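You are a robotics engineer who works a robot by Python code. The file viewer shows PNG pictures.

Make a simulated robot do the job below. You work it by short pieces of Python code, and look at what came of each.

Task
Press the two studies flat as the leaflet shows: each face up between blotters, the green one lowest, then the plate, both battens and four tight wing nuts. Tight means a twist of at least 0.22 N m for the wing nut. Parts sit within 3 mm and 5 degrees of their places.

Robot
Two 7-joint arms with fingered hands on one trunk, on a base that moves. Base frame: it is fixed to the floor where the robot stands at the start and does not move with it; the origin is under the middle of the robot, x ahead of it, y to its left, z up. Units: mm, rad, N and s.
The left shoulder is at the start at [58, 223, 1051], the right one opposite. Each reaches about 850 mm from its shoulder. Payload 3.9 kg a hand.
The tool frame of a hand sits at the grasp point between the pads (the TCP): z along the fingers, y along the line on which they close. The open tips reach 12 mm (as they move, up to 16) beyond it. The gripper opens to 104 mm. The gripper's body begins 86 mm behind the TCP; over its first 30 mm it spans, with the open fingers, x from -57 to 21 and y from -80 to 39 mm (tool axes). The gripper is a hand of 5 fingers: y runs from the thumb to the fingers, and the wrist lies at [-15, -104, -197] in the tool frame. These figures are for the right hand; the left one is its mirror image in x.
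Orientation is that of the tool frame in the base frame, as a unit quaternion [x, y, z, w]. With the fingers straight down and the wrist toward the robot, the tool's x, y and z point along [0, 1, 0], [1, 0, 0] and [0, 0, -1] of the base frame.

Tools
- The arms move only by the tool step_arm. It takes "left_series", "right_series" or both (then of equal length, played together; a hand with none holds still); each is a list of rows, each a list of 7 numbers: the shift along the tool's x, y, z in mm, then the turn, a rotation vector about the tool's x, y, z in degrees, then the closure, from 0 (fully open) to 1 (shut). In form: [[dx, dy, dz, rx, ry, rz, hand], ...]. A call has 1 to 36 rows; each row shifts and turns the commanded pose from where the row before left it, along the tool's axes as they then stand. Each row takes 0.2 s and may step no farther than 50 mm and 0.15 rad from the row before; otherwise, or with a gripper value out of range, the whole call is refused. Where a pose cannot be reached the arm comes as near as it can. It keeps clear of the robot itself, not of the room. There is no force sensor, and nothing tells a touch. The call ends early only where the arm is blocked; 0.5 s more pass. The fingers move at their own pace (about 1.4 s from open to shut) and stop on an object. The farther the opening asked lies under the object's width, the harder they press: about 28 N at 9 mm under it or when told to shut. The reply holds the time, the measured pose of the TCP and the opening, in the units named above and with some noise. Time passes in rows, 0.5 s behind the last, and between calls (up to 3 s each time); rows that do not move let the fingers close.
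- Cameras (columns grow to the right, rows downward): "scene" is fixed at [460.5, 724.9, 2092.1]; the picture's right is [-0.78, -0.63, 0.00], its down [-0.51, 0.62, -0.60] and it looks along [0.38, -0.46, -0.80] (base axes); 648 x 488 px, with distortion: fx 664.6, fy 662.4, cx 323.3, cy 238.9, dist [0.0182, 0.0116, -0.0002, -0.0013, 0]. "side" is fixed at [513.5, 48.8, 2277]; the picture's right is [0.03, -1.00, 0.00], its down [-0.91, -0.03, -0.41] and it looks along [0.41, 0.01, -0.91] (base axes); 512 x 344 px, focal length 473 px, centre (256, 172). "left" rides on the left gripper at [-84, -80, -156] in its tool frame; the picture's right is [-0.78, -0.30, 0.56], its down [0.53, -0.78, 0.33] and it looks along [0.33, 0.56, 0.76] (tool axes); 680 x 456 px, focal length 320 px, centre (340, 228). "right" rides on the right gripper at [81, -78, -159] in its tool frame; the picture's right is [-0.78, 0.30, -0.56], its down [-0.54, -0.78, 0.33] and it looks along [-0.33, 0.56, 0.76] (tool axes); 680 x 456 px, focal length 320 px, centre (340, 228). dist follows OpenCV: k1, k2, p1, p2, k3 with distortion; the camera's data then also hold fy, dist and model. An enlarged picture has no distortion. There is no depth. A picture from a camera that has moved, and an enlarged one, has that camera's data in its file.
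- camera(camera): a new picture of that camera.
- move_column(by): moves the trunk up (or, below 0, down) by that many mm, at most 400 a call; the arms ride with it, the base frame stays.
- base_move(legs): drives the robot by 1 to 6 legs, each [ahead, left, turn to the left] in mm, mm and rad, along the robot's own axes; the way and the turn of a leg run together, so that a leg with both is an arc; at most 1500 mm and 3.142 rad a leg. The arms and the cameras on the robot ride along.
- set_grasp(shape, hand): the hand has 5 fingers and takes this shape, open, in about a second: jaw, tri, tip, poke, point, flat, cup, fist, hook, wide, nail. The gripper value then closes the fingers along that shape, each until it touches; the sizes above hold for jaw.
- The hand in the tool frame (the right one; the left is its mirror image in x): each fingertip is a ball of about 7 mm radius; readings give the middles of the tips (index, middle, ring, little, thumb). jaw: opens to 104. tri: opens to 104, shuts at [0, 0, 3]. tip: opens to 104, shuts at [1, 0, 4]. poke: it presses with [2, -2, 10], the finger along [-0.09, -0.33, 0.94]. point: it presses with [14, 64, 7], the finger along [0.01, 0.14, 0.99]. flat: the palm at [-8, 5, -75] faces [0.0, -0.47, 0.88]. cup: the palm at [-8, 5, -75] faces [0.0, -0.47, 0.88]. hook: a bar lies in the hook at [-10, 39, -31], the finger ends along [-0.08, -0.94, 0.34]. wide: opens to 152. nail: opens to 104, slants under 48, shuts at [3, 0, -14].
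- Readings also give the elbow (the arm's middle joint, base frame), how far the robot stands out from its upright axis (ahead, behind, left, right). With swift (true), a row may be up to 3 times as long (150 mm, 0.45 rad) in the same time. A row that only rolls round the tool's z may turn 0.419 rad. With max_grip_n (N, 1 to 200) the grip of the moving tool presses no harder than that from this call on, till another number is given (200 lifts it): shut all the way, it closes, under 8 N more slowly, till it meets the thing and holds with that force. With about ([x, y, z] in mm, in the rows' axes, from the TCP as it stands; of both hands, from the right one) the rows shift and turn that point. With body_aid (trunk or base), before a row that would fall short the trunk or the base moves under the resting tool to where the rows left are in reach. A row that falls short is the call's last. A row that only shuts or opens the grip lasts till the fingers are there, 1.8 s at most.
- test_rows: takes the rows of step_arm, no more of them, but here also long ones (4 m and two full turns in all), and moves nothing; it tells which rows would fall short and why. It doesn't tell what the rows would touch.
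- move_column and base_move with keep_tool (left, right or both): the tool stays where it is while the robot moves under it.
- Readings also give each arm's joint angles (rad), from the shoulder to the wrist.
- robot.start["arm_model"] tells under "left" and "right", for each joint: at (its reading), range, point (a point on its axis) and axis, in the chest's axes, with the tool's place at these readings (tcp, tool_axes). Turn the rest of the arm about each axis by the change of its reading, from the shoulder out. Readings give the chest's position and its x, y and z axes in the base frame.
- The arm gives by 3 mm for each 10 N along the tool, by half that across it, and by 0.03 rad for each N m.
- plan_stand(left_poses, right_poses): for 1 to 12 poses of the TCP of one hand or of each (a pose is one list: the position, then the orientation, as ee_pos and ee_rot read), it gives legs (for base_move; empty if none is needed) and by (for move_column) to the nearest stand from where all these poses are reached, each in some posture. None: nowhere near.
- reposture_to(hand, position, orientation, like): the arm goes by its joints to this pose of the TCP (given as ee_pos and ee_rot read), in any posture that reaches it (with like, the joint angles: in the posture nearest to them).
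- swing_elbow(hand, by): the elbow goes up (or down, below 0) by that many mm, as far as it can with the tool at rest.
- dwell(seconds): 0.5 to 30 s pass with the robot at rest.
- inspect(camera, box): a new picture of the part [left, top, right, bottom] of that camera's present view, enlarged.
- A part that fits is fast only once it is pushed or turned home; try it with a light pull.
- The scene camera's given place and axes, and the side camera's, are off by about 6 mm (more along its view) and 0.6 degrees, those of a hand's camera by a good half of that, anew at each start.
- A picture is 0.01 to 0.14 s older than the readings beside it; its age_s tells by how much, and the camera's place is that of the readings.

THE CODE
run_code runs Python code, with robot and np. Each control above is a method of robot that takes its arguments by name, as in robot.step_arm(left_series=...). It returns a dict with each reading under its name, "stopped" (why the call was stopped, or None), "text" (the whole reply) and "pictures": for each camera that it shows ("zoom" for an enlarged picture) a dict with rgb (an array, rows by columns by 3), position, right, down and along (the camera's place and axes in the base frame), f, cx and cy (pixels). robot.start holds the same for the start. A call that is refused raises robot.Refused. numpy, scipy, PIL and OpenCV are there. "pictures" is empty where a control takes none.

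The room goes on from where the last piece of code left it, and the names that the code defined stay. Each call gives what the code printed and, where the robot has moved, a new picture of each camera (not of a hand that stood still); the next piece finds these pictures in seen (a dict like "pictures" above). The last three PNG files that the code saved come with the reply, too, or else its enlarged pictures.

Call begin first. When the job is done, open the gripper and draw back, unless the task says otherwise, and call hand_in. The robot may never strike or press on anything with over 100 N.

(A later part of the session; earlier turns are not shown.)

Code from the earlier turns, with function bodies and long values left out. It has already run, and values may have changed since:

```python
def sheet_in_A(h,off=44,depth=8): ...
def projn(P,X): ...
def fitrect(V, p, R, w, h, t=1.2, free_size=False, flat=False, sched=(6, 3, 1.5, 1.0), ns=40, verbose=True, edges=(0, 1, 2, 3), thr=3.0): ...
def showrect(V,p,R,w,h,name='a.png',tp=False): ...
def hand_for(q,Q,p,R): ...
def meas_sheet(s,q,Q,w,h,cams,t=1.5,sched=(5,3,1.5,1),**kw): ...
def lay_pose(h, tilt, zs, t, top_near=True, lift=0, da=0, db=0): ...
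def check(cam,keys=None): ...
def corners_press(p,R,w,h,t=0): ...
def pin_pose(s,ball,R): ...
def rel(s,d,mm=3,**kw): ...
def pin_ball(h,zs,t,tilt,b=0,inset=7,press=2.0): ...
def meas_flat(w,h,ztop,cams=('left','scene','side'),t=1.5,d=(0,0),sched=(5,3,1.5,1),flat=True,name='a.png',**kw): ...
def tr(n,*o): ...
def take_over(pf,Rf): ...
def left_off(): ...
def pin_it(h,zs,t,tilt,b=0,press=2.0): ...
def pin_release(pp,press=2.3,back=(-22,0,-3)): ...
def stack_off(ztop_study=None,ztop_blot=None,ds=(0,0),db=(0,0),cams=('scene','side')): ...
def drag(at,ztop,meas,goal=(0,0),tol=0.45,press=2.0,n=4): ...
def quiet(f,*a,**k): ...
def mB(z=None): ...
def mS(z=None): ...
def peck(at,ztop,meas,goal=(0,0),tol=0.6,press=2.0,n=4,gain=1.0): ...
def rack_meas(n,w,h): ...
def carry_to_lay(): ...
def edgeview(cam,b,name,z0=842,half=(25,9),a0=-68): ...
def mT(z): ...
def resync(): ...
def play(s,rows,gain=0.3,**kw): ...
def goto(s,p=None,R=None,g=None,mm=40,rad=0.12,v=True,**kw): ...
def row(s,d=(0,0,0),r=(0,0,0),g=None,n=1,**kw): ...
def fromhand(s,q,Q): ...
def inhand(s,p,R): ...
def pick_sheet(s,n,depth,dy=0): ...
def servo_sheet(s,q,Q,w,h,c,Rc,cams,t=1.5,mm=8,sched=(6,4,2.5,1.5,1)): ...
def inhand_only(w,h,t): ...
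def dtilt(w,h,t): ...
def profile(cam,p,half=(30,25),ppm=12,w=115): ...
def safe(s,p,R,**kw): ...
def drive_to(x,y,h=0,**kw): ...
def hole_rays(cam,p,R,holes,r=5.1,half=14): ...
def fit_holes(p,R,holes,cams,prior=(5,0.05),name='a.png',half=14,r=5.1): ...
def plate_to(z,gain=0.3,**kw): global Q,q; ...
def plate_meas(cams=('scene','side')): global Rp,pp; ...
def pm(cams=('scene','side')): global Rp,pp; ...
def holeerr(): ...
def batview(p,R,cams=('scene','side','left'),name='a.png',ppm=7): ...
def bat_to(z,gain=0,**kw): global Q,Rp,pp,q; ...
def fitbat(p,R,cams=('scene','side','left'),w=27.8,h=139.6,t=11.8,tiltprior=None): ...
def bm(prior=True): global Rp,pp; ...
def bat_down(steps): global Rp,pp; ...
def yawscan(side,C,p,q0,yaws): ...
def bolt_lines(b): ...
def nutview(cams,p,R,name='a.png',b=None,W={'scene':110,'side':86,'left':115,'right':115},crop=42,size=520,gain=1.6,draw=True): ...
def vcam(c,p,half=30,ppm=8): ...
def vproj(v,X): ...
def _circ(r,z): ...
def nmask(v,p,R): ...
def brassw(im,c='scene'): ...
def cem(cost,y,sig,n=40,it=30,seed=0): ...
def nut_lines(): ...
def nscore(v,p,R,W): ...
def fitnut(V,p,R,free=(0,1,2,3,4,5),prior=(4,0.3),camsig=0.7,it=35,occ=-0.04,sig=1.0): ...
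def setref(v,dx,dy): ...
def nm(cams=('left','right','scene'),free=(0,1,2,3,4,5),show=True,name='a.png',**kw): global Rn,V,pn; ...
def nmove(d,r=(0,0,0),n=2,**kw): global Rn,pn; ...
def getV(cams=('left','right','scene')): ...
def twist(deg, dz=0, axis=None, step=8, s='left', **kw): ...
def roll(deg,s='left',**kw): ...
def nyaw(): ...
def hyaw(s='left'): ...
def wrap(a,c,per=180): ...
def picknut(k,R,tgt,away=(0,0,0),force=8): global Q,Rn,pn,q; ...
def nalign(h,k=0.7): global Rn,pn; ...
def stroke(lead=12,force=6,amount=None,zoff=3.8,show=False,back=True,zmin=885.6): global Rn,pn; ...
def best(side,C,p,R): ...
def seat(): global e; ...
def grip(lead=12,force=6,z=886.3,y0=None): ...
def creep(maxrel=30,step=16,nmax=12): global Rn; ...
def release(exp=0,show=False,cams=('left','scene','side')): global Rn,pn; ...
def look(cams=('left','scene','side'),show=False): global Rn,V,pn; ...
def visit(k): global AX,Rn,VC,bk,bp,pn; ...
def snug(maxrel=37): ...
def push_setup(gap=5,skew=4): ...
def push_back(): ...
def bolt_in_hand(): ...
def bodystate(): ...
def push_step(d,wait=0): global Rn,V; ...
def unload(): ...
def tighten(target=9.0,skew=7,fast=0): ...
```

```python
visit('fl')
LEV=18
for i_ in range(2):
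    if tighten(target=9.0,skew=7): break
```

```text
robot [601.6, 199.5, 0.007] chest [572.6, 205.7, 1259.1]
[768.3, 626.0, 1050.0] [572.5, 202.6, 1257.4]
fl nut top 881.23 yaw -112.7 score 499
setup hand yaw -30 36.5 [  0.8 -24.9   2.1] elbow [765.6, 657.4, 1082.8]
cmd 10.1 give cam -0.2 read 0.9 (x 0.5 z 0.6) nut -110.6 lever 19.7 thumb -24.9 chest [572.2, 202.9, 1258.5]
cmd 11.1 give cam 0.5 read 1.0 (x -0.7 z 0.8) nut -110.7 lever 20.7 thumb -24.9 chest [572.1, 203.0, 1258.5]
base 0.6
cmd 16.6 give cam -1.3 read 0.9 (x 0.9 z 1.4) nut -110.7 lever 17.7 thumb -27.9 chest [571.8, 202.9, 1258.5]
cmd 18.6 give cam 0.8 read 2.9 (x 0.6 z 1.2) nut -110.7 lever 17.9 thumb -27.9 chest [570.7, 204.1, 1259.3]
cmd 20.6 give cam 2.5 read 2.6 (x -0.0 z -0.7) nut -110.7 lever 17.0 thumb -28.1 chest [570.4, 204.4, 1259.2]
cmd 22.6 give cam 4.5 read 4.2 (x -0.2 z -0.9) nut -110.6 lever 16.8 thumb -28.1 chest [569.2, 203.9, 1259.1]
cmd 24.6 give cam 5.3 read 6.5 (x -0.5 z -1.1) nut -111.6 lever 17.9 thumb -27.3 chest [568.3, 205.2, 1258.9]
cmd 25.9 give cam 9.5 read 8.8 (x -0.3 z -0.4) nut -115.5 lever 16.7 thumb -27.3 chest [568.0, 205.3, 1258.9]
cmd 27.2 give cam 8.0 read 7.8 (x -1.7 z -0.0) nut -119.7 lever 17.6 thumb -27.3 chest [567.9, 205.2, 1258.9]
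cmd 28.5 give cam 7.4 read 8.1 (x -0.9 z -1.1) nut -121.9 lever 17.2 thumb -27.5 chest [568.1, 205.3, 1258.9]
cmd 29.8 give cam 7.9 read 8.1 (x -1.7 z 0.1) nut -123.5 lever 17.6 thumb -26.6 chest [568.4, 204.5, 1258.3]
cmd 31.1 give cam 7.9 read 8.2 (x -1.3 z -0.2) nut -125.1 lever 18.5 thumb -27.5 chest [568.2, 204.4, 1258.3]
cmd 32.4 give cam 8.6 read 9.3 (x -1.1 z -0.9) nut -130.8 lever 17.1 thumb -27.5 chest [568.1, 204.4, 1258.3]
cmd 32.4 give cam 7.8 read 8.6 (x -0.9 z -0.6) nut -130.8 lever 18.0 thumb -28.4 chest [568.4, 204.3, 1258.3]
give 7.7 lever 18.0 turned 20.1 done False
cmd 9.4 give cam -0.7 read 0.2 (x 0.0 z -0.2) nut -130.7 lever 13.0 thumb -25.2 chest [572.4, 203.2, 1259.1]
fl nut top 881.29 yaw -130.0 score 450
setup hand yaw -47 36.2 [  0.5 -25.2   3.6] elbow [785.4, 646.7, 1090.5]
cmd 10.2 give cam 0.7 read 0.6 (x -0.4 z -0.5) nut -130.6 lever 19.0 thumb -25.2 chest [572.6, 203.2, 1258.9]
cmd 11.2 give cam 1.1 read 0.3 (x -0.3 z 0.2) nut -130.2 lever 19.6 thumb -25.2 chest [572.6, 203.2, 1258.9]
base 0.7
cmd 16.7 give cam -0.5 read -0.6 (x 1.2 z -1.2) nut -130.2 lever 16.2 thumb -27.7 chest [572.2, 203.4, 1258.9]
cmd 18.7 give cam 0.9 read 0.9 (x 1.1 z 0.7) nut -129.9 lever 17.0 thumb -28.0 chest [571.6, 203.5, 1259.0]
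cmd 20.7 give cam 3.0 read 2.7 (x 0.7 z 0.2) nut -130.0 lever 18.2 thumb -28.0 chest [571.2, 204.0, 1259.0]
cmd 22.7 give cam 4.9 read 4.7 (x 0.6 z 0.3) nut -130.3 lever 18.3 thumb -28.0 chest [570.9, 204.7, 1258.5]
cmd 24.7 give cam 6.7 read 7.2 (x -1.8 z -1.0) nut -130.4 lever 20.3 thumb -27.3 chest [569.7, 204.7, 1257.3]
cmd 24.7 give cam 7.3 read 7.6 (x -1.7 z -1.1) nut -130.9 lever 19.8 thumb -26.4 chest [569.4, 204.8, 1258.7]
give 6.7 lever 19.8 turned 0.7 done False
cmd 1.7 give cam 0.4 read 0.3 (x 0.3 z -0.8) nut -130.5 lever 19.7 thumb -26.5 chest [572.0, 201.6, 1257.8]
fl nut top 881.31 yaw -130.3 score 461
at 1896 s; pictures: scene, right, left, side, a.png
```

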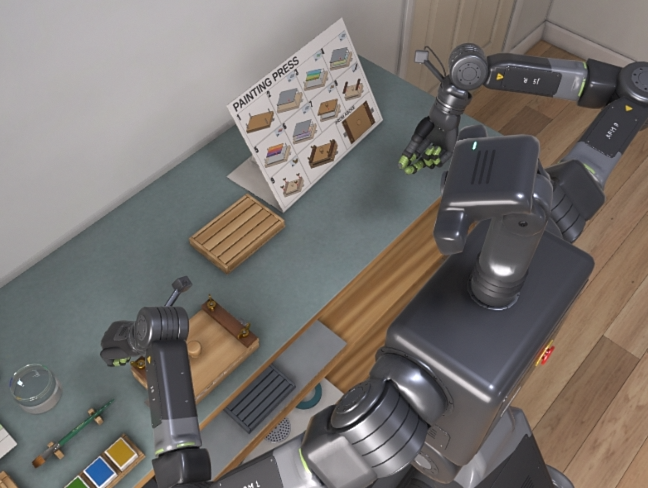

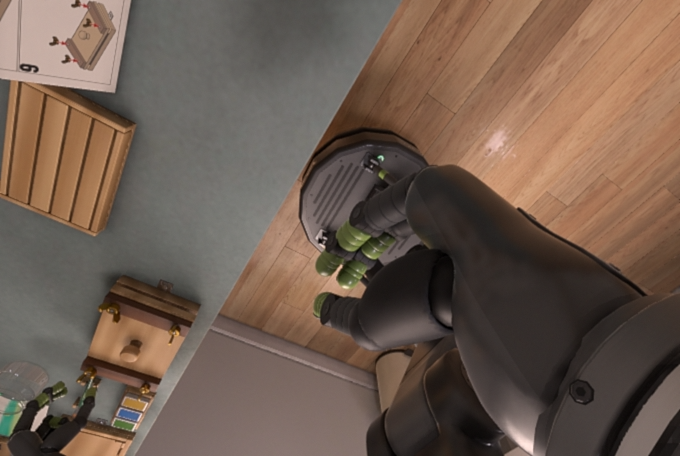

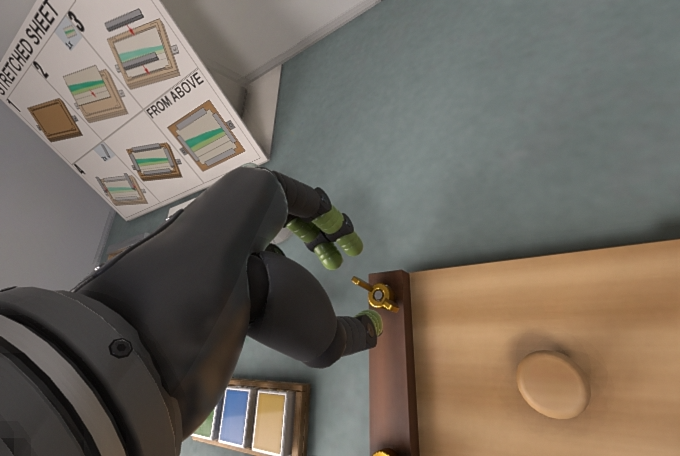

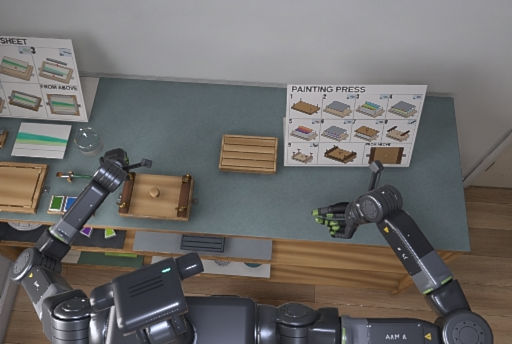

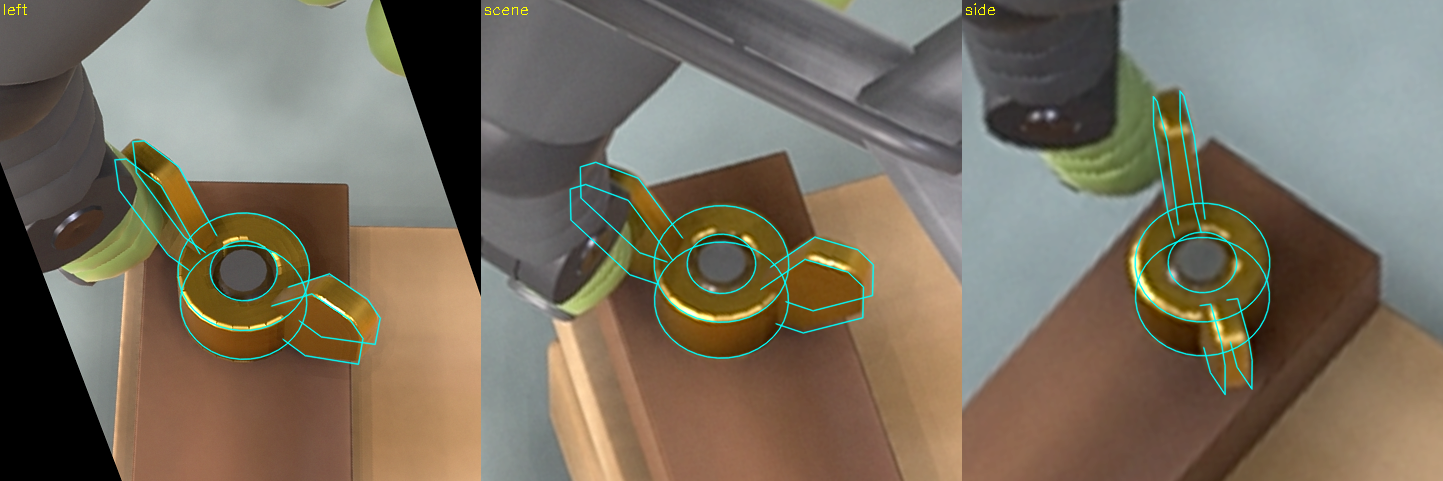

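```python
LEV=16.8
print(tighten(target=9.0,skew=7))
```

```text
setup hand yaw -47 35.9 [ -0.2 -26.5   2.7] elbow [782.7, 650.3, 1094.8]
cmd 10.4 give cam 2.1 read 0.6 (x 0.4 z -1.2) nut -130.1 lever 15.9 thumb -26.5 chest [572.1, 201.6, 1257.8]
cmd 11.4 give cam 1.8 read 1.0 (x 0.9 z 1.2) nut -130.2 lever 16.7 thumb -26.5 chest [572.1, 201.5, 1257.8]
base 1.4
cmd 16.9 give cam 0.5 read 0.3 (x 1.0 z -0.3) nut -130.0 lever 15.2 thumb -26.3 chest [571.8, 201.7, 1257.8]
cmd 18.9 give cam 3.0 read 2.5 (x 0.4 z -0.4) nut -130.0 lever 17.7 thumb -28.8 chest [570.4, 203.2, 1259.4]
cmd 20.9 give cam 2.6 read 2.6 (x 0.3 z -0.5) nut -130.2 lever 15.7 thumb -28.8 chest [570.0, 203.5, 1259.4]
cmd 22.9 give cam 3.9 read 4.4 (x 0.7 z -0.5) nut -130.2 lever 16.1 thumb -28.7 chest [570.5, 203.8, 1258.6]
cmd 24.9 give cam 6.0 read 6.0 (x 0.1 z -0.4) nut -130.5 lever 17.4 thumb -26.4 chest [570.4, 204.3, 1259.1]
cmd 26.2 give cam 9.6 read 8.7 (x 1.6 z -1.8) nut -130.5 lever 13.5 thumb -25.6 chest [569.2, 205.3, 1259.0]
cmd 27.5 give cam 10.1 read 9.3 (x 1.2 z -1.4) nut -130.7 lever 16.1 thumb -26.7 chest [568.9, 205.3, 1259.0]
cmd 28.8 give cam 9.5 read 10.0 (x 0.9 z 0.9) nut -131.0 lever 16.1 thumb -28.0 chest [568.9, 205.4, 1259.0]
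cmd 30.1 give cam 10.7 read 10.6 (x 0.9 z 0.9) nut -131.1 lever 14.8 thumb -28.0 chest [567.7, 204.9, 1258.6]
cmd 30.1 give cam 11.0 read 10.9 (x 0.9 z 0.7) nut -131.0 lever 14.8 thumb -28.0 chest [567.7, 204.9, 1258.6]
give 9.6 lever 14.8 turned 0.8 done True
cmd 7.1 give cam -0.2 read -0.2 (x 1.1 z -0.2) nut -131.0 lever 16.0 thumb -24.9 chest [572.6, 202.8, 1259.5]
fl nut top 881.30 yaw -130.6 score 424
True
at 1927 s; pictures: scene, side, a.png
```

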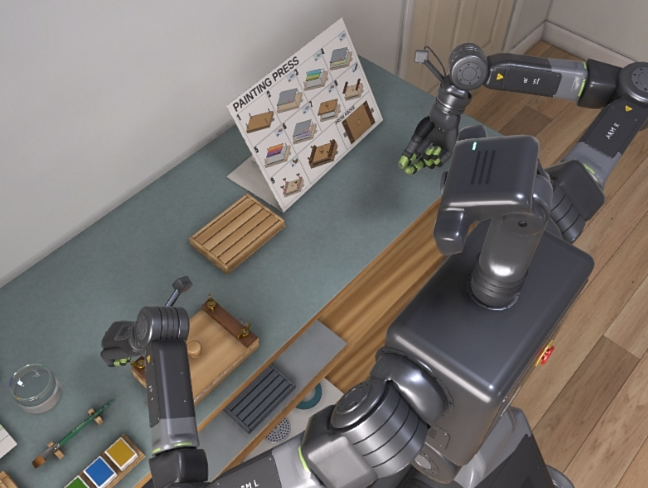

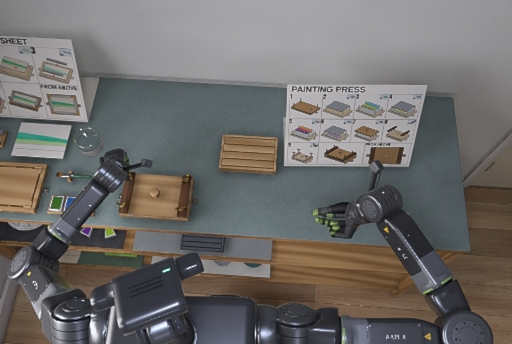

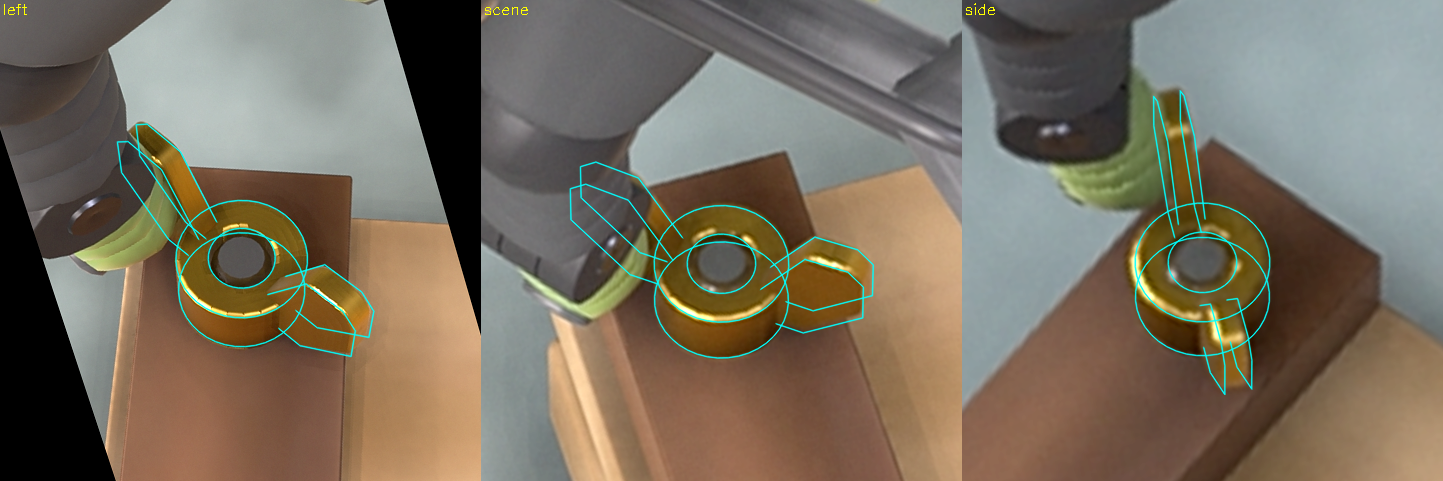

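```python
visit('fr')
LEV=17.5
for i_ in range(2):
    if tighten(target=9.0,skew=7): break
```

```text
robot [596.0, 16.4, 0.003] chest [568.3, 18.4, 1257.8]
[766.0, 451.0, 1061.0] [567.8, 18.9, 1258.4]
fr nut top 881.26 yaw -34.1 score 405
setup hand yaw 49 36.4 [  0.3 -24.9   2.7] elbow [776.7, 415.5, 1037.3]
cmd 10.4 give cam 1.5 read 0.4 (x -0.5 z -0.5) nut -35.5 lever 17.1 thumb -24.9 chest [567.2, 19.7, 1257.1]
cmd 11.4 give cam 2.7 read 1.5 (x -0.4 z -0.3) nut -35.4 lever 17.2 thumb -24.9 chest [567.2, 19.6, 1257.1]
base 1.5
cmd 16.9 give cam 0.3 read 1.2 (x 0.7 z 0.2) nut -34.4 lever 16.4 thumb -26.2 chest [567.2, 19.6, 1257.1]
cmd 18.9 give cam 1.4 read 1.5 (x 1.3 z 1.6) nut -35.1 lever 17.0 thumb -28.0 chest [567.0, 19.3, 1257.1]
cmd 20.9 give cam 0.6 read 1.6 (x -0.2 z 2.1) nut -35.8 lever 18.3 thumb -28.0 chest [566.5, 19.0, 1258.1]
cmd 22.9 give cam 2.5 read 3.2 (x -0.2 z 1.6) nut -36.9 lever 18.0 thumb -28.0 chest [566.3, 18.7, 1258.1]
cmd 24.9 give cam 4.4 read 3.8 (x -0.1 z 0.6) nut -43.1 lever 18.4 thumb -27.0 chest [565.2, 17.1, 1258.2]
cmd 26.9 give cam 6.1 read 5.6 (x -0.1 z -1.4) nut -50.0 lever 14.8 thumb -25.9 chest [564.8, 17.1, 1258.2]
cmd 28.9 give cam 6.2 read 6.1 (x -0.8 z 0.3) nut -54.9 lever 15.1 thumb -25.9 chest [565.2, 18.1, 1259.0]
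cmd 28.9 give cam 6.1 read 6.2 (x -0.7 z 0.7) nut -56.4 lever 14.9 thumb -25.9 chest [565.1, 18.0, 1259.0]
give 4.6 lever 14.9 turned 21.0 done False
cmd 5.9 give cam -0.3 read -0.3 (x -0.0 z 1.2) nut -57.7 lever 10.2 thumb -24.7 chest [568.7, 19.0, 1257.4]
fr nut top 881.26 yaw -56.8 score 482
setup hand yaw 26 36.3 [ -0.5 -24.7   2.3] elbow [761.0, 448.9, 1053.4]
cmd 10.6 give cam -0.4 read -0.2 (x 0.5 z 0.4) nut -57.7 lever 15.3 thumb -24.7 chest [568.7, 19.2, 1256.9]
cmd 11.6 give cam 0.9 read 0.9 (x -0.0 z -0.3) nut -56.9 lever 17.4 thumb -24.7 chest [568.6, 19.2, 1256.9]
base 0.3
cmd 17.1 give cam 0.8 read 1.0 (x -0.3 z -0.2) nut -56.0 lever 16.2 thumb -26.9 chest [568.4, 19.1, 1256.9]
cmd 19.1 give cam 1.4 read 1.1 (x 1.4 z 0.5) nut -56.0 lever 16.2 thumb -28.8 chest [567.9, 18.9, 1256.9]
cmd 21.1 give cam 1.3 read 2.2 (x 0.1 z 1.3) nut -56.6 lever 17.4 thumb -27.8 chest [566.4, 19.2, 1257.2]
cmd 23.1 give cam 3.2 read 3.9 (x 0.1 z 1.0) nut -56.6 lever 17.2 thumb -27.8 chest [566.0, 18.9, 1257.2]
cmd 25.1 give cam 5.8 read 5.2 (x 0.7 z -0.7) nut -66.1 lever 15.2 thumb -25.5 chest [565.7, 18.0, 1257.8]
cmd 26.4 give cam 7.2 read 6.3 (x 0.3 z 0.4) nut -69.0 lever 14.9 thumb -25.4 chest [565.5, 18.0, 1257.8]
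cmd 27.7 give cam 8.1 read 7.2 (x 0.1 z 0.4) nut -69.7 lever 15.1 thumb -25.4 chest [565.5, 17.8, 1256.4]
cmd 29.0 give cam 7.7 read 7.4 (x -0.6 z -0.7) nut -72.8 lever 15.0 thumb -26.9 chest [565.6, 17.6, 1256.4]
cmd 30.3 give cam 5.9 read 7.3 (x 0.2 z -0.1) nut -76.0 lever 14.6 thumb -26.9 chest [565.3, 17.6, 1256.4]
cmd 30.3 give cam 6.4 read 7.6 (x 0.2 z -0.3) nut -77.1 lever 14.0 thumb -25.9 chest [565.2, 17.6, 1256.4]
give 6.7 lever 14.0 turned 20.2 done False
cmd 7.3 give cam 1.3 read 0.9 (x -0.2 z -0.8) nut -77.5 lever 10.9 thumb -25.2 chest [567.7, 19.5, 1255.7]
fr nut top 881.09 yaw -77.8 score 453
at 1984 s; pictures: scene, right, left, side, a.png
```

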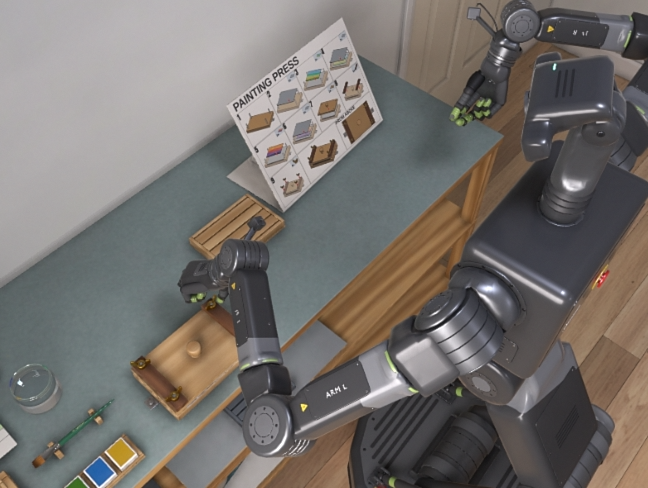

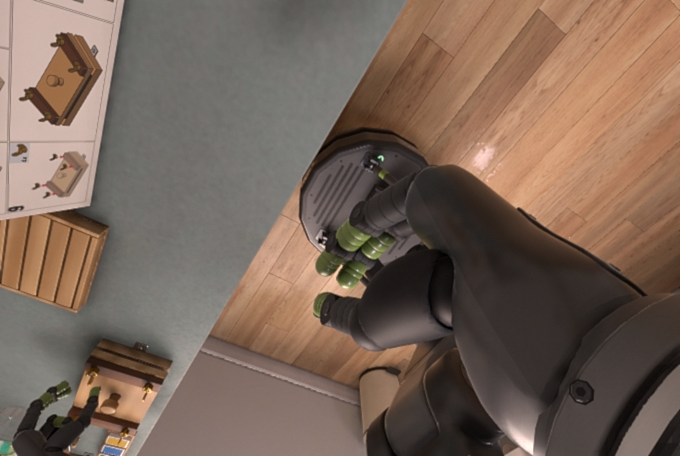

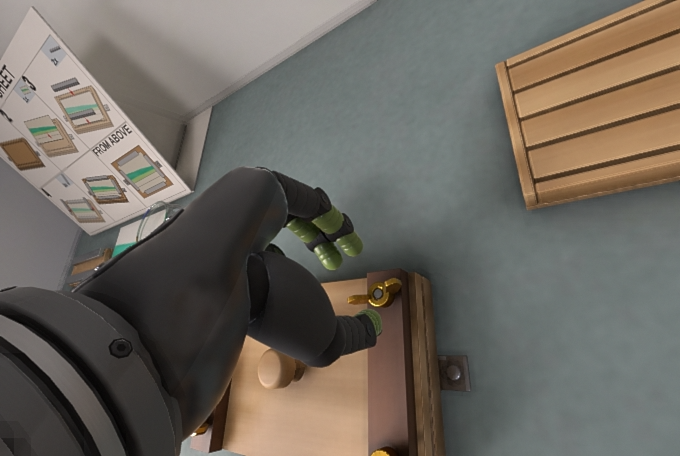

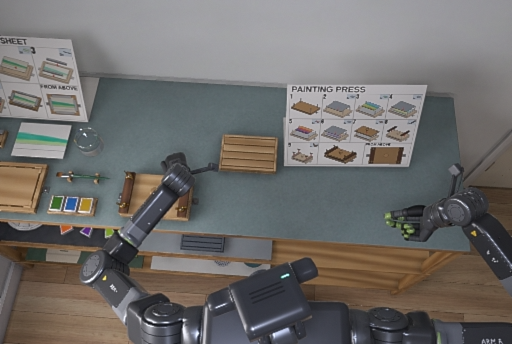

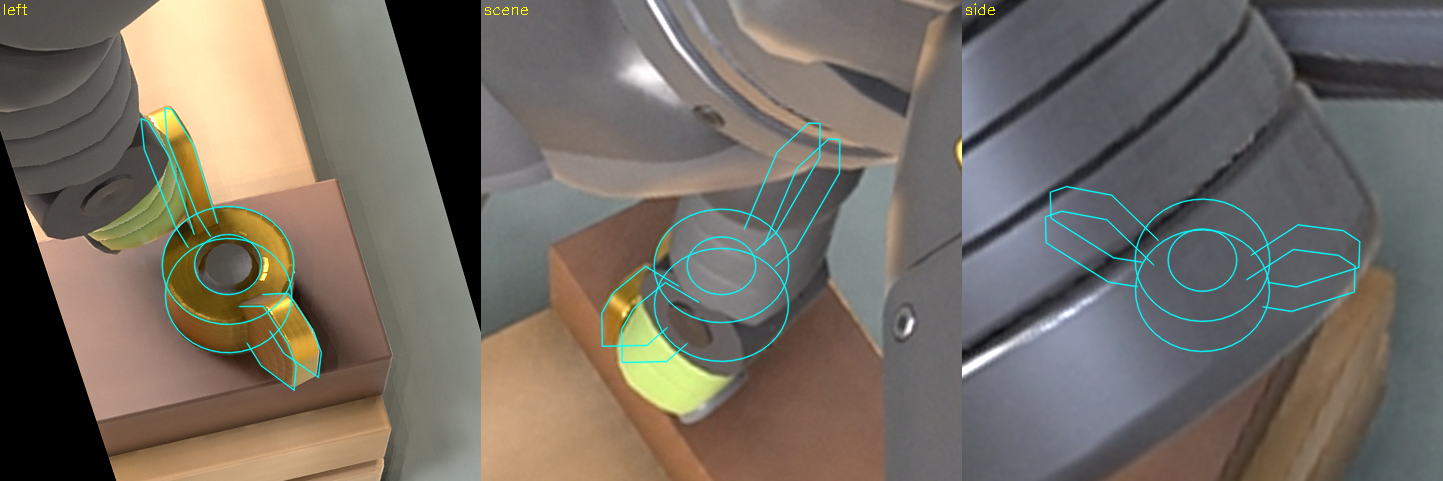

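```python
LEV=18.2
for i_ in range(2):
    if tighten(target=9.0,skew=7): break
```

```text
setup hand yaw 5 35.3 [ -0.2 -25.2   3.3] elbow [748.1, 471.9, 1069.9]
cmd 10.1 give cam 0.6 read 1.0 (x 0.1 z -1.1) nut -77.3 lever 17.9 thumb -25.2 chest [568.2, 19.2, 1258.9]
cmd 11.1 give cam -0.1 read -0.4 (x -0.7 z 0.1) nut -76.8 lever 18.7 thumb -25.2 chest [568.2, 19.2, 1258.9]
base 0.3
cmd 16.6 give cam 2.3 read 1.6 (x -0.3 z -0.4) nut -76.0 lever 18.9 thumb -28.2 chest [567.9, 19.1, 1258.9]
cmd 18.6 give cam 0.4 read 0.6 (x 0.9 z 0.0) nut -75.8 lever 16.8 thumb -28.8 chest [566.4, 19.7, 1257.4]
cmd 20.6 give cam 2.4 read 2.5 (x 0.6 z -0.5) nut -75.9 lever 16.7 thumb -27.8 chest [567.6, 19.2, 1257.6]
cmd 22.6 give cam 5.8 read 5.3 (x -0.2 z -0.7) nut -77.1 lever 16.9 thumb -27.8 chest [567.1, 19.1, 1257.6]
cmd 23.9 give cam 6.9 read 6.5 (x -0.8 z -0.1) nut -79.0 lever 18.8 thumb -27.2 chest [564.7, 19.8, 1257.5]
cmd 25.2 give cam 6.9 read 7.0 (x -0.2 z 0.2) nut -86.3 lever 16.1 thumb -26.2 chest [564.3, 19.7, 1258.1]
cmd 26.5 give cam 7.9 read 7.3 (x -0.1 z -0.2) nut -87.5 lever 16.0 thumb -25.3 chest [564.1, 19.8, 1258.1]
cmd 27.8 give cam 7.1 read 7.0 (x 0.1 z -1.6) nut -90.9 lever 15.4 thumb -27.6 chest [564.0, 19.6, 1258.1]
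cmd 29.1 give cam 6.3 read 6.0 (x -0.2 z -0.4) nut -94.6 lever 16.1 thumb -28.2 chest [563.8, 19.6, 1258.1]
cmd 29.1 give cam 6.6 read 6.2 (x -0.4 z -0.6) nut -97.0 lever 16.4 thumb -27.0 chest [563.8, 19.7, 1258.1]
give 6.1 lever 16.4 turned 20.2 done False
cmd 6.1 give cam 0.1 read 0.9 (x -0.8 z -0.8) nut -97.0 lever 13.0 thumb -24.5 chest [567.8, 19.7, 1257.7]
fr nut top 881.15 yaw -97.7 score 429
setup hand yaw -15 34.0 [ -0.4 -24.5   3.3] elbow [751.5, 479.9, 1083.9]
cmd 10.4 give cam 1.2 read 0.1 (x -0.7 z -1.0) nut -96.9 lever 18.4 thumb -24.5 chest [567.8, 19.5, 1257.9]
cmd 11.4 give cam 0.1 read -0.3 (x -1.0 z 0.2) nut -97.0 lever 19.2 thumb -24.5 chest [567.8, 19.4, 1257.9]
base 0.3
cmd 16.9 give cam 1.1 read 0.8 (x 0.5 z -0.4) nut -96.7 lever 17.9 thumb -28.3 chest [567.3, 19.5, 1257.8]
cmd 18.9 give cam 3.2 read 3.4 (x 0.1 z -1.1) nut -96.9 lever 18.3 thumb -28.3 chest [567.7, 19.6, 1257.4]
cmd 20.9 give cam 6.1 read 5.9 (x 0.3 z -1.3) nut -97.0 lever 18.9 thumb -27.4 chest [566.2, 19.9, 1259.2]
cmd 22.2 give cam 7.5 read 7.2 (x 0.4 z -1.6) nut -97.3 lever 18.6 thumb -26.2 chest [565.7, 19.9, 1259.2]
cmd 23.5 give cam 6.9 read 6.8 (x 0.2 z -1.4) nut -97.6 lever 17.4 thumb -27.0 chest [564.3, 20.0, 1258.9]
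cmd 24.8 give cam 7.0 read 7.4 (x 0.3 z -1.4) nut -97.7 lever 17.8 thumb -27.0 chest [563.6, 20.0, 1259.3]
cmd 26.1 give cam 7.4 read 7.9 (x -1.2 z -1.2) nut -101.1 lever 18.6 thumb -27.0 chest [563.4, 20.0, 1259.3]
cmd 27.4 give cam 9.1 read 8.9 (x -0.3 z -1.4) nut -103.6 lever 17.6 thumb -27.0 chest [563.5, 20.2, 1259.3]
cmd 28.7 give cam 8.4 read 8.0 (x -1.1 z -1.5) nut -104.5 lever 17.2 thumb -27.0 chest [563.2, 20.4, 1259.3]
cmd 30.0 give cam 10.7 read 10.0 (x -0.4 z -0.9) nut -104.5 lever 19.1 thumb -27.8 chest [563.1, 20.8, 1258.6]
cmd 30.0 give cam 10.8 read 10.1 (x -0.3 z -1.0) nut -104.5 lever 18.2 thumb -27.1 chest [563.0, 20.9, 1258.6]
give 10.1 lever 18.2 turned 7.5 done True
cmd 7.0 give cam 1.3 read 0.4 (x -0.8 z -1.2) nut -105.3 lever 17.4 thumb -25.7 chest [567.3, 19.2, 1259.0]
fr nut top 881.14 yaw -105.1 score 451
at 2048 s; pictures: scene, side, a.png
```

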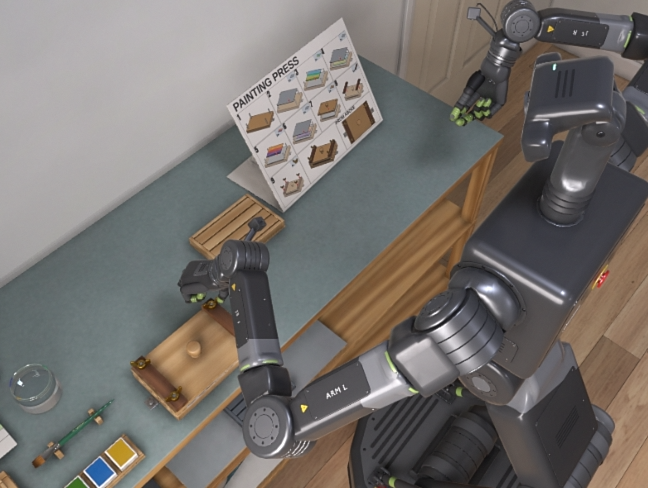

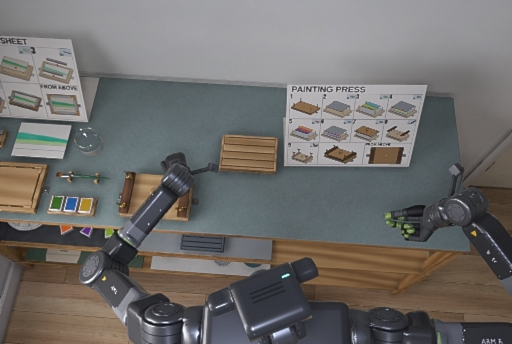

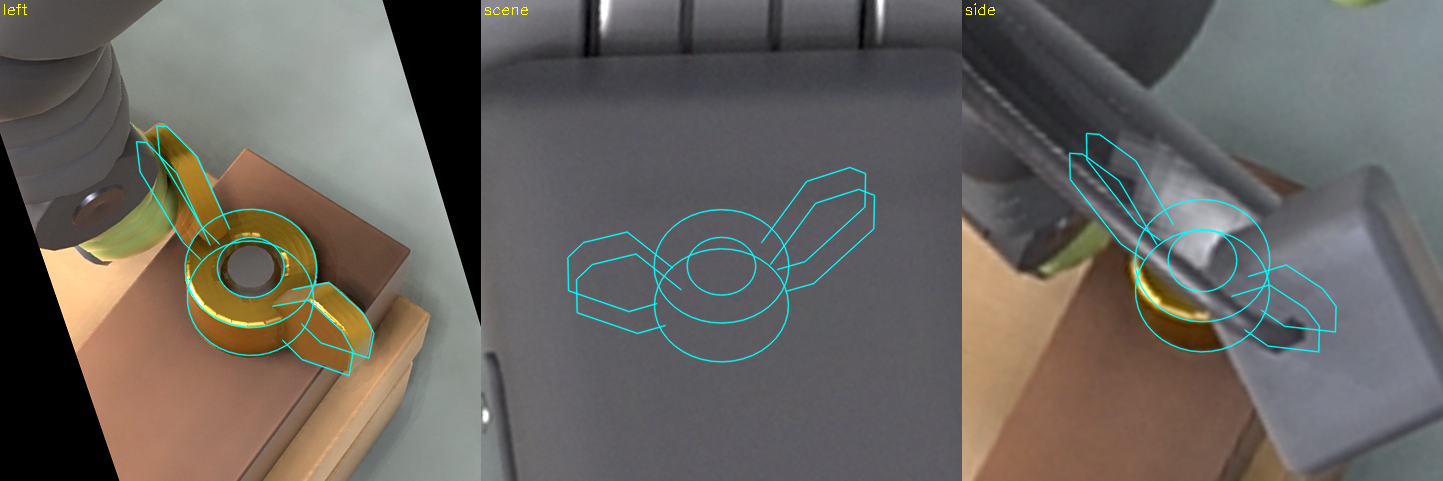

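```python
visit('nl')
LEV=18
for i_ in range(2):
    if tighten(target=9.0,skew=7): break
```

```text
robot [516.7, 206.7, 0.003] chest [483.9, 208.2, 1259.4]
[673.8, 644.5, 1062.4] [484.0, 207.7, 1259.4]
nl nut top 881.15 yaw -95.6 score 444
setup hand yaw -13 36.1 [ -1.  -25.9   2.9] elbow [661.7, 673.7, 1085.3]
cmd 10.6 give cam -0.1 read -0.3 (x 0.9 z -0.7) nut -93.9 lever 16.7 thumb -25.9 chest [482.6, 206.6, 1258.4]
cmd 11.6 give cam -0.5 read -0.1 (x -1.6 z -0.4) nut -93.1 lever 20.0 thumb -25.9 chest [482.6, 206.6, 1258.4]
base -0.3
cmd 17.1 give cam 0.7 read 0.3 (x -0.7 z -0.7) nut -94.6 lever 16.6 thumb -27.7 chest [482.1, 206.5, 1258.4]
cmd 19.1 give cam 4.4 read 2.7 (x -0.0 z -0.0) nut -94.5 lever 18.1 thumb -27.5 chest [483.0, 207.4, 1257.6]
cmd 21.1 give cam 6.3 read 5.5 (x -0.5 z -0.3) nut -94.3 lever 16.2 thumb -27.3 chest [480.8, 206.6, 1258.6]
cmd 22.4 give cam 7.4 read 6.9 (x -0.7 z -0.6) nut -94.8 lever 18.2 thumb -26.3 chest [480.5, 209.1, 1258.5]
cmd 23.7 give cam 8.7 read 8.0 (x -0.3 z -0.8) nut -94.8 lever 17.1 thumb -25.0 chest [479.5, 206.4, 1257.1]
cmd 25.0 give cam 7.6 read 7.1 (x -0.1 z -0.3) nut -96.8 lever 17.1 thumb -27.4 chest [479.1, 206.3, 1257.1]
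cmd 26.3 give cam 9.1 read 7.9 (x -0.5 z -0.4) nut -101.6 lever 18.0 thumb -26.3 chest [479.2, 207.3, 1257.9]
cmd 27.6 give cam 8.4 read 7.6 (x -0.4 z -1.3) nut -102.0 lever 14.5 thumb -28.6 chest [479.1, 207.1, 1257.9]
cmd 28.9 give cam 9.4 read 8.5 (x -0.5 z -1.3) nut -103.5 lever 14.4 thumb -28.6 chest [479.0, 207.1, 1257.9]
cmd 28.9 give cam 9.5 read 8.6 (x -0.5 z -1.5) nut -104.9 lever 14.8 thumb -26.4 chest [479.0, 207.2, 1257.9]
give 9.3 lever 14.8 turned 11.9 done True
cmd 5.9 give cam 1.1 read 0.1 (x -0.5 z -0.4) nut -103.5 lever 17.0 thumb -25.9 chest [483.1, 206.1, 1258.1]
nl nut top 881.10 yaw -106.1 score 409
at 2086 s; pictures: scene, right, left, side, a.png
```

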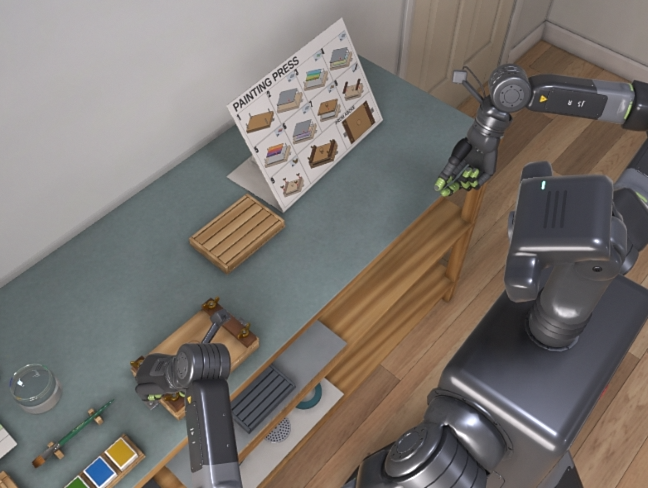

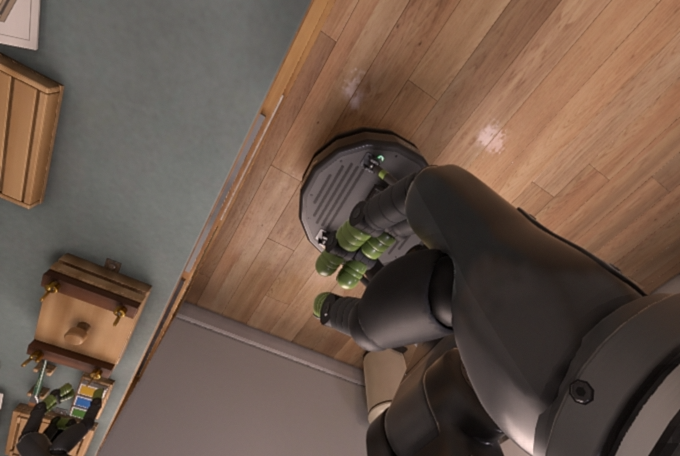

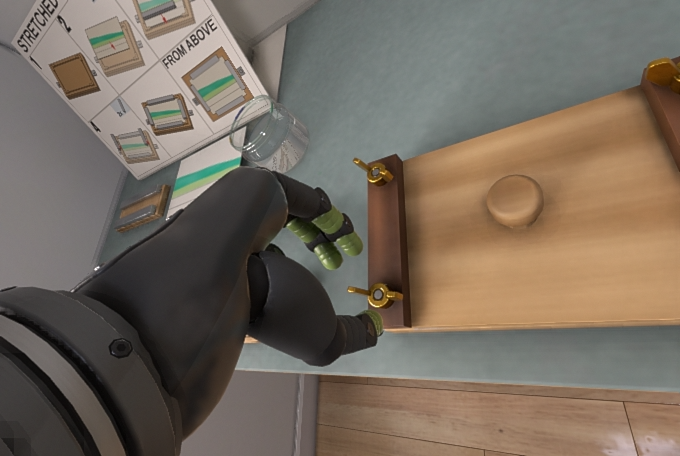

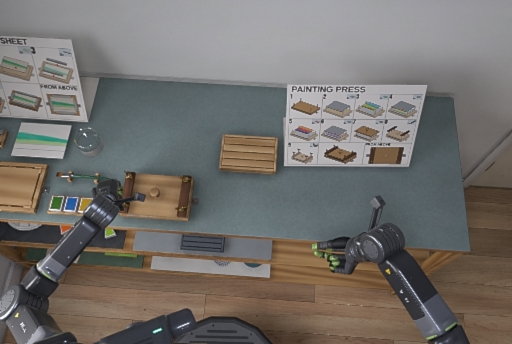

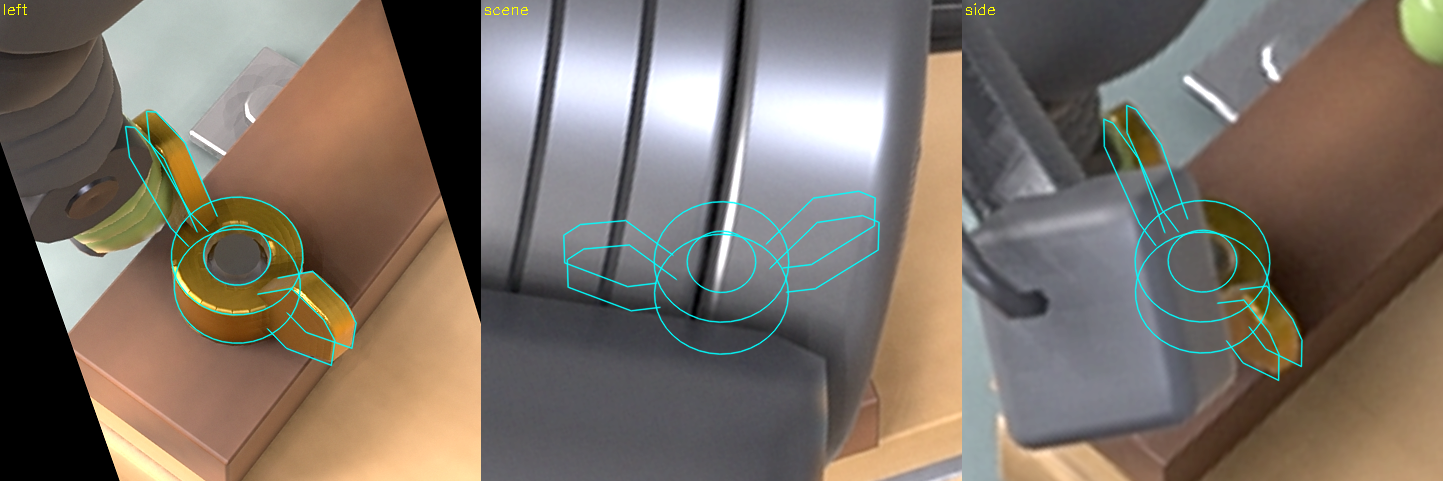

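```python
LEV=18
print(tighten(target=9.5,skew=7))
visit('nr')
LEV=17.5
print(tighten(target=9.0,skew=7))
```

```text
setup hand yaw -23 34.4 [  0.5 -25.9   3.1] elbow [667.7, 675.3, 1098.4]
cmd 10.1 give cam 0.6 read 0.9 (x 0.0 z -0.1) nut -103.5 lever 18.3 thumb -25.9 chest [482.5, 206.9, 1259.4]
cmd 11.1 give cam 0.1 read 0.2 (x 0.9 z 0.1) nut -102.6 lever 18.8 thumb -25.9 chest [482.4, 206.9, 1259.4]
base 0.4
cmd 16.6 give cam 1.0 read 1.0 (x 1.3 z -0.2) nut -101.9 lever 17.1 thumb -28.6 chest [482.1, 207.0, 1259.4]
cmd 18.6 give cam 1.6 read 1.7 (x 1.1 z 0.4) nut -102.5 lever 17.9 thumb -28.6 chest [482.8, 207.0, 1258.5]
cmd 20.6 give cam 2.2 read 3.1 (x 0.0 z -0.4) nut -102.4 lever 17.7 thumb -28.6 chest [482.8, 206.2, 1258.8]
cmd 22.6 give cam 4.6 read 5.4 (x 0.2 z -0.9) nut -102.5 lever 17.4 thumb -28.6 chest [480.4, 207.0, 1258.6]
cmd 23.9 give cam 6.8 read 6.4 (x 0.1 z -0.3) nut -102.6 lever 18.1 thumb -26.8 chest [480.7, 208.3, 1258.6]
cmd 25.2 give cam 7.9 read 7.6 (x -0.1 z -0.3) nut -103.3 lever 18.2 thumb -26.8 chest [478.3, 207.1, 1259.2]
cmd 26.5 give cam 8.1 read 8.1 (x 0.5 z -1.3) nut -106.3 lever 16.0 thumb -26.8 chest [477.9, 207.3, 1259.1]
cmd 27.8 give cam 9.8 read 9.0 (x -0.0 z -1.2) nut -112.0 lever 16.2 thumb -27.6 chest [477.9, 207.5, 1259.1]
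cmd 29.1 give cam 9.7 read 9.7 (x 0.0 z -0.8) nut -111.8 lever 16.2 thumb -28.0 chest [478.1, 207.4, 1259.2]
cmd 30.4 give cam 8.9 read 9.1 (x 0.0 z -0.6) nut -112.8 lever 18.9 thumb -28.9 chest [478.7, 207.9, 1259.2]
cmd 31.7 give cam 9.8 read 9.5 (x 0.8 z -2.1) nut -115.4 lever 16.6 thumb -28.3 chest [478.5, 208.1, 1259.2]
cmd 33.0 give cam 10.2 read 10.2 (x 0.1 z -1.5) nut -117.8 lever 17.4 thumb -28.3 chest [478.5, 208.1, 1259.2]
cmd 33.0 give cam 9.7 read 9.7 (x 0.2 z -1.5) nut -117.8 lever 16.2 thumb -29.5 chest [478.8, 208.0, 1259.2]
give 9.2 lever 16.2 turned 15.1 done True
cmd 10.0 give cam -0.5 read -0.3 (x 0.6 z -0.4) nut -117.7 lever 15.5 thumb -25.2 chest [482.6, 206.7, 1260.1]
nl nut top 881.28 yaw -117.5 score 448
True
robot [500.4, 16.6, 0.001] chest [468.8, 17.7, 1258.5]
[660.9, 454.1, 1061.8] [469.8, 18.7, 1257.3]
nr nut top 881.05 yaw -84.0 score 421
setup hand yaw -1 36.2 [ -0.5 -25.2   3.8] elbow [648.0, 476.5, 1073.0]
cmd 10.4 give cam 0.1 read 0.3 (x 1.1 z -0.8) nut -82.2 lever 15.5 thumb -25.2 chest [469.8, 19.0, 1256.8]
cmd 11.4 give cam 0.3 read -0.2 (x 0.3 z -0.5) nut -81.5 lever 15.3 thumb -25.2 chest [469.9, 18.9, 1256.8]
base 0.1
cmd 16.9 give cam -1.7 read -0.4 (x 1.2 z 0.9) nut -83.1 lever 15.5 thumb -27.4 chest [468.7, 18.5, 1257.5]
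cmd 18.9 give cam 0.9 read 1.3 (x 1.0 z 1.2) nut -83.6 lever 15.1 thumb -28.6 chest [468.2, 18.5, 1257.7]
cmd 20.9 give cam 1.1 read 1.3 (x -0.9 z -0.2) nut -83.6 lever 16.8 thumb -27.7 chest [467.3, 18.3, 1257.7]
cmd 22.9 give cam 5.8 read 5.9 (x 0.7 z 1.5) nut -83.5 lever 16.0 thumb -29.0 chest [466.1, 19.5, 1257.3]
cmd 24.2 give cam 8.3 read 8.0 (x 0.1 z -0.7) nut -85.9 lever 16.4 thumb -27.5 chest [465.0, 18.9, 1257.2]
cmd 25.5 give cam 4.8 read 5.6 (x 0.6 z 1.2) nut -88.4 lever 15.3 thumb -27.2 chest [464.8, 18.9, 1257.2]
cmd 26.8 give cam 5.7 read 6.5 (x 0.5 z 1.3) nut -89.1 lever 15.4 thumb -27.2 chest [464.7, 18.9, 1257.2]
cmd 28.1 give cam 8.1 read 8.4 (x -0.1 z -0.2) nut -91.4 lever 15.6 thumb -27.2 chest [464.8, 19.0, 1257.2]
cmd 29.4 give cam 8.8 read 8.3 (x -0.6 z -0.6) nut -97.5 lever 15.6 thumb -27.2 chest [464.5, 19.0, 1257.2]
cmd 30.7 give cam 7.3 read 7.4 (x 0.1 z -0.5) nut -100.2 lever 13.7 thumb -28.0 chest [466.0, 19.0, 1256.4]
cmd 30.7 give cam 7.2 read 7.4 (x 0.2 z -0.5) nut -100.0 lever 14.8 thumb -28.1 chest [466.0, 19.0, 1256.4]
give 7.2 lever 14.8 turned 18.5 done False
cmd 7.7 give cam -0.4 read -0.3 (x -0.6 z -0.6) nut -100.7 lever 11.9 thumb -26.1 chest [469.2, 17.9, 1257.2]
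nr nut top 881.06 yaw -101.0 score 447
False
at 2161 s; pictures: scene, right, left, side, a.png
```

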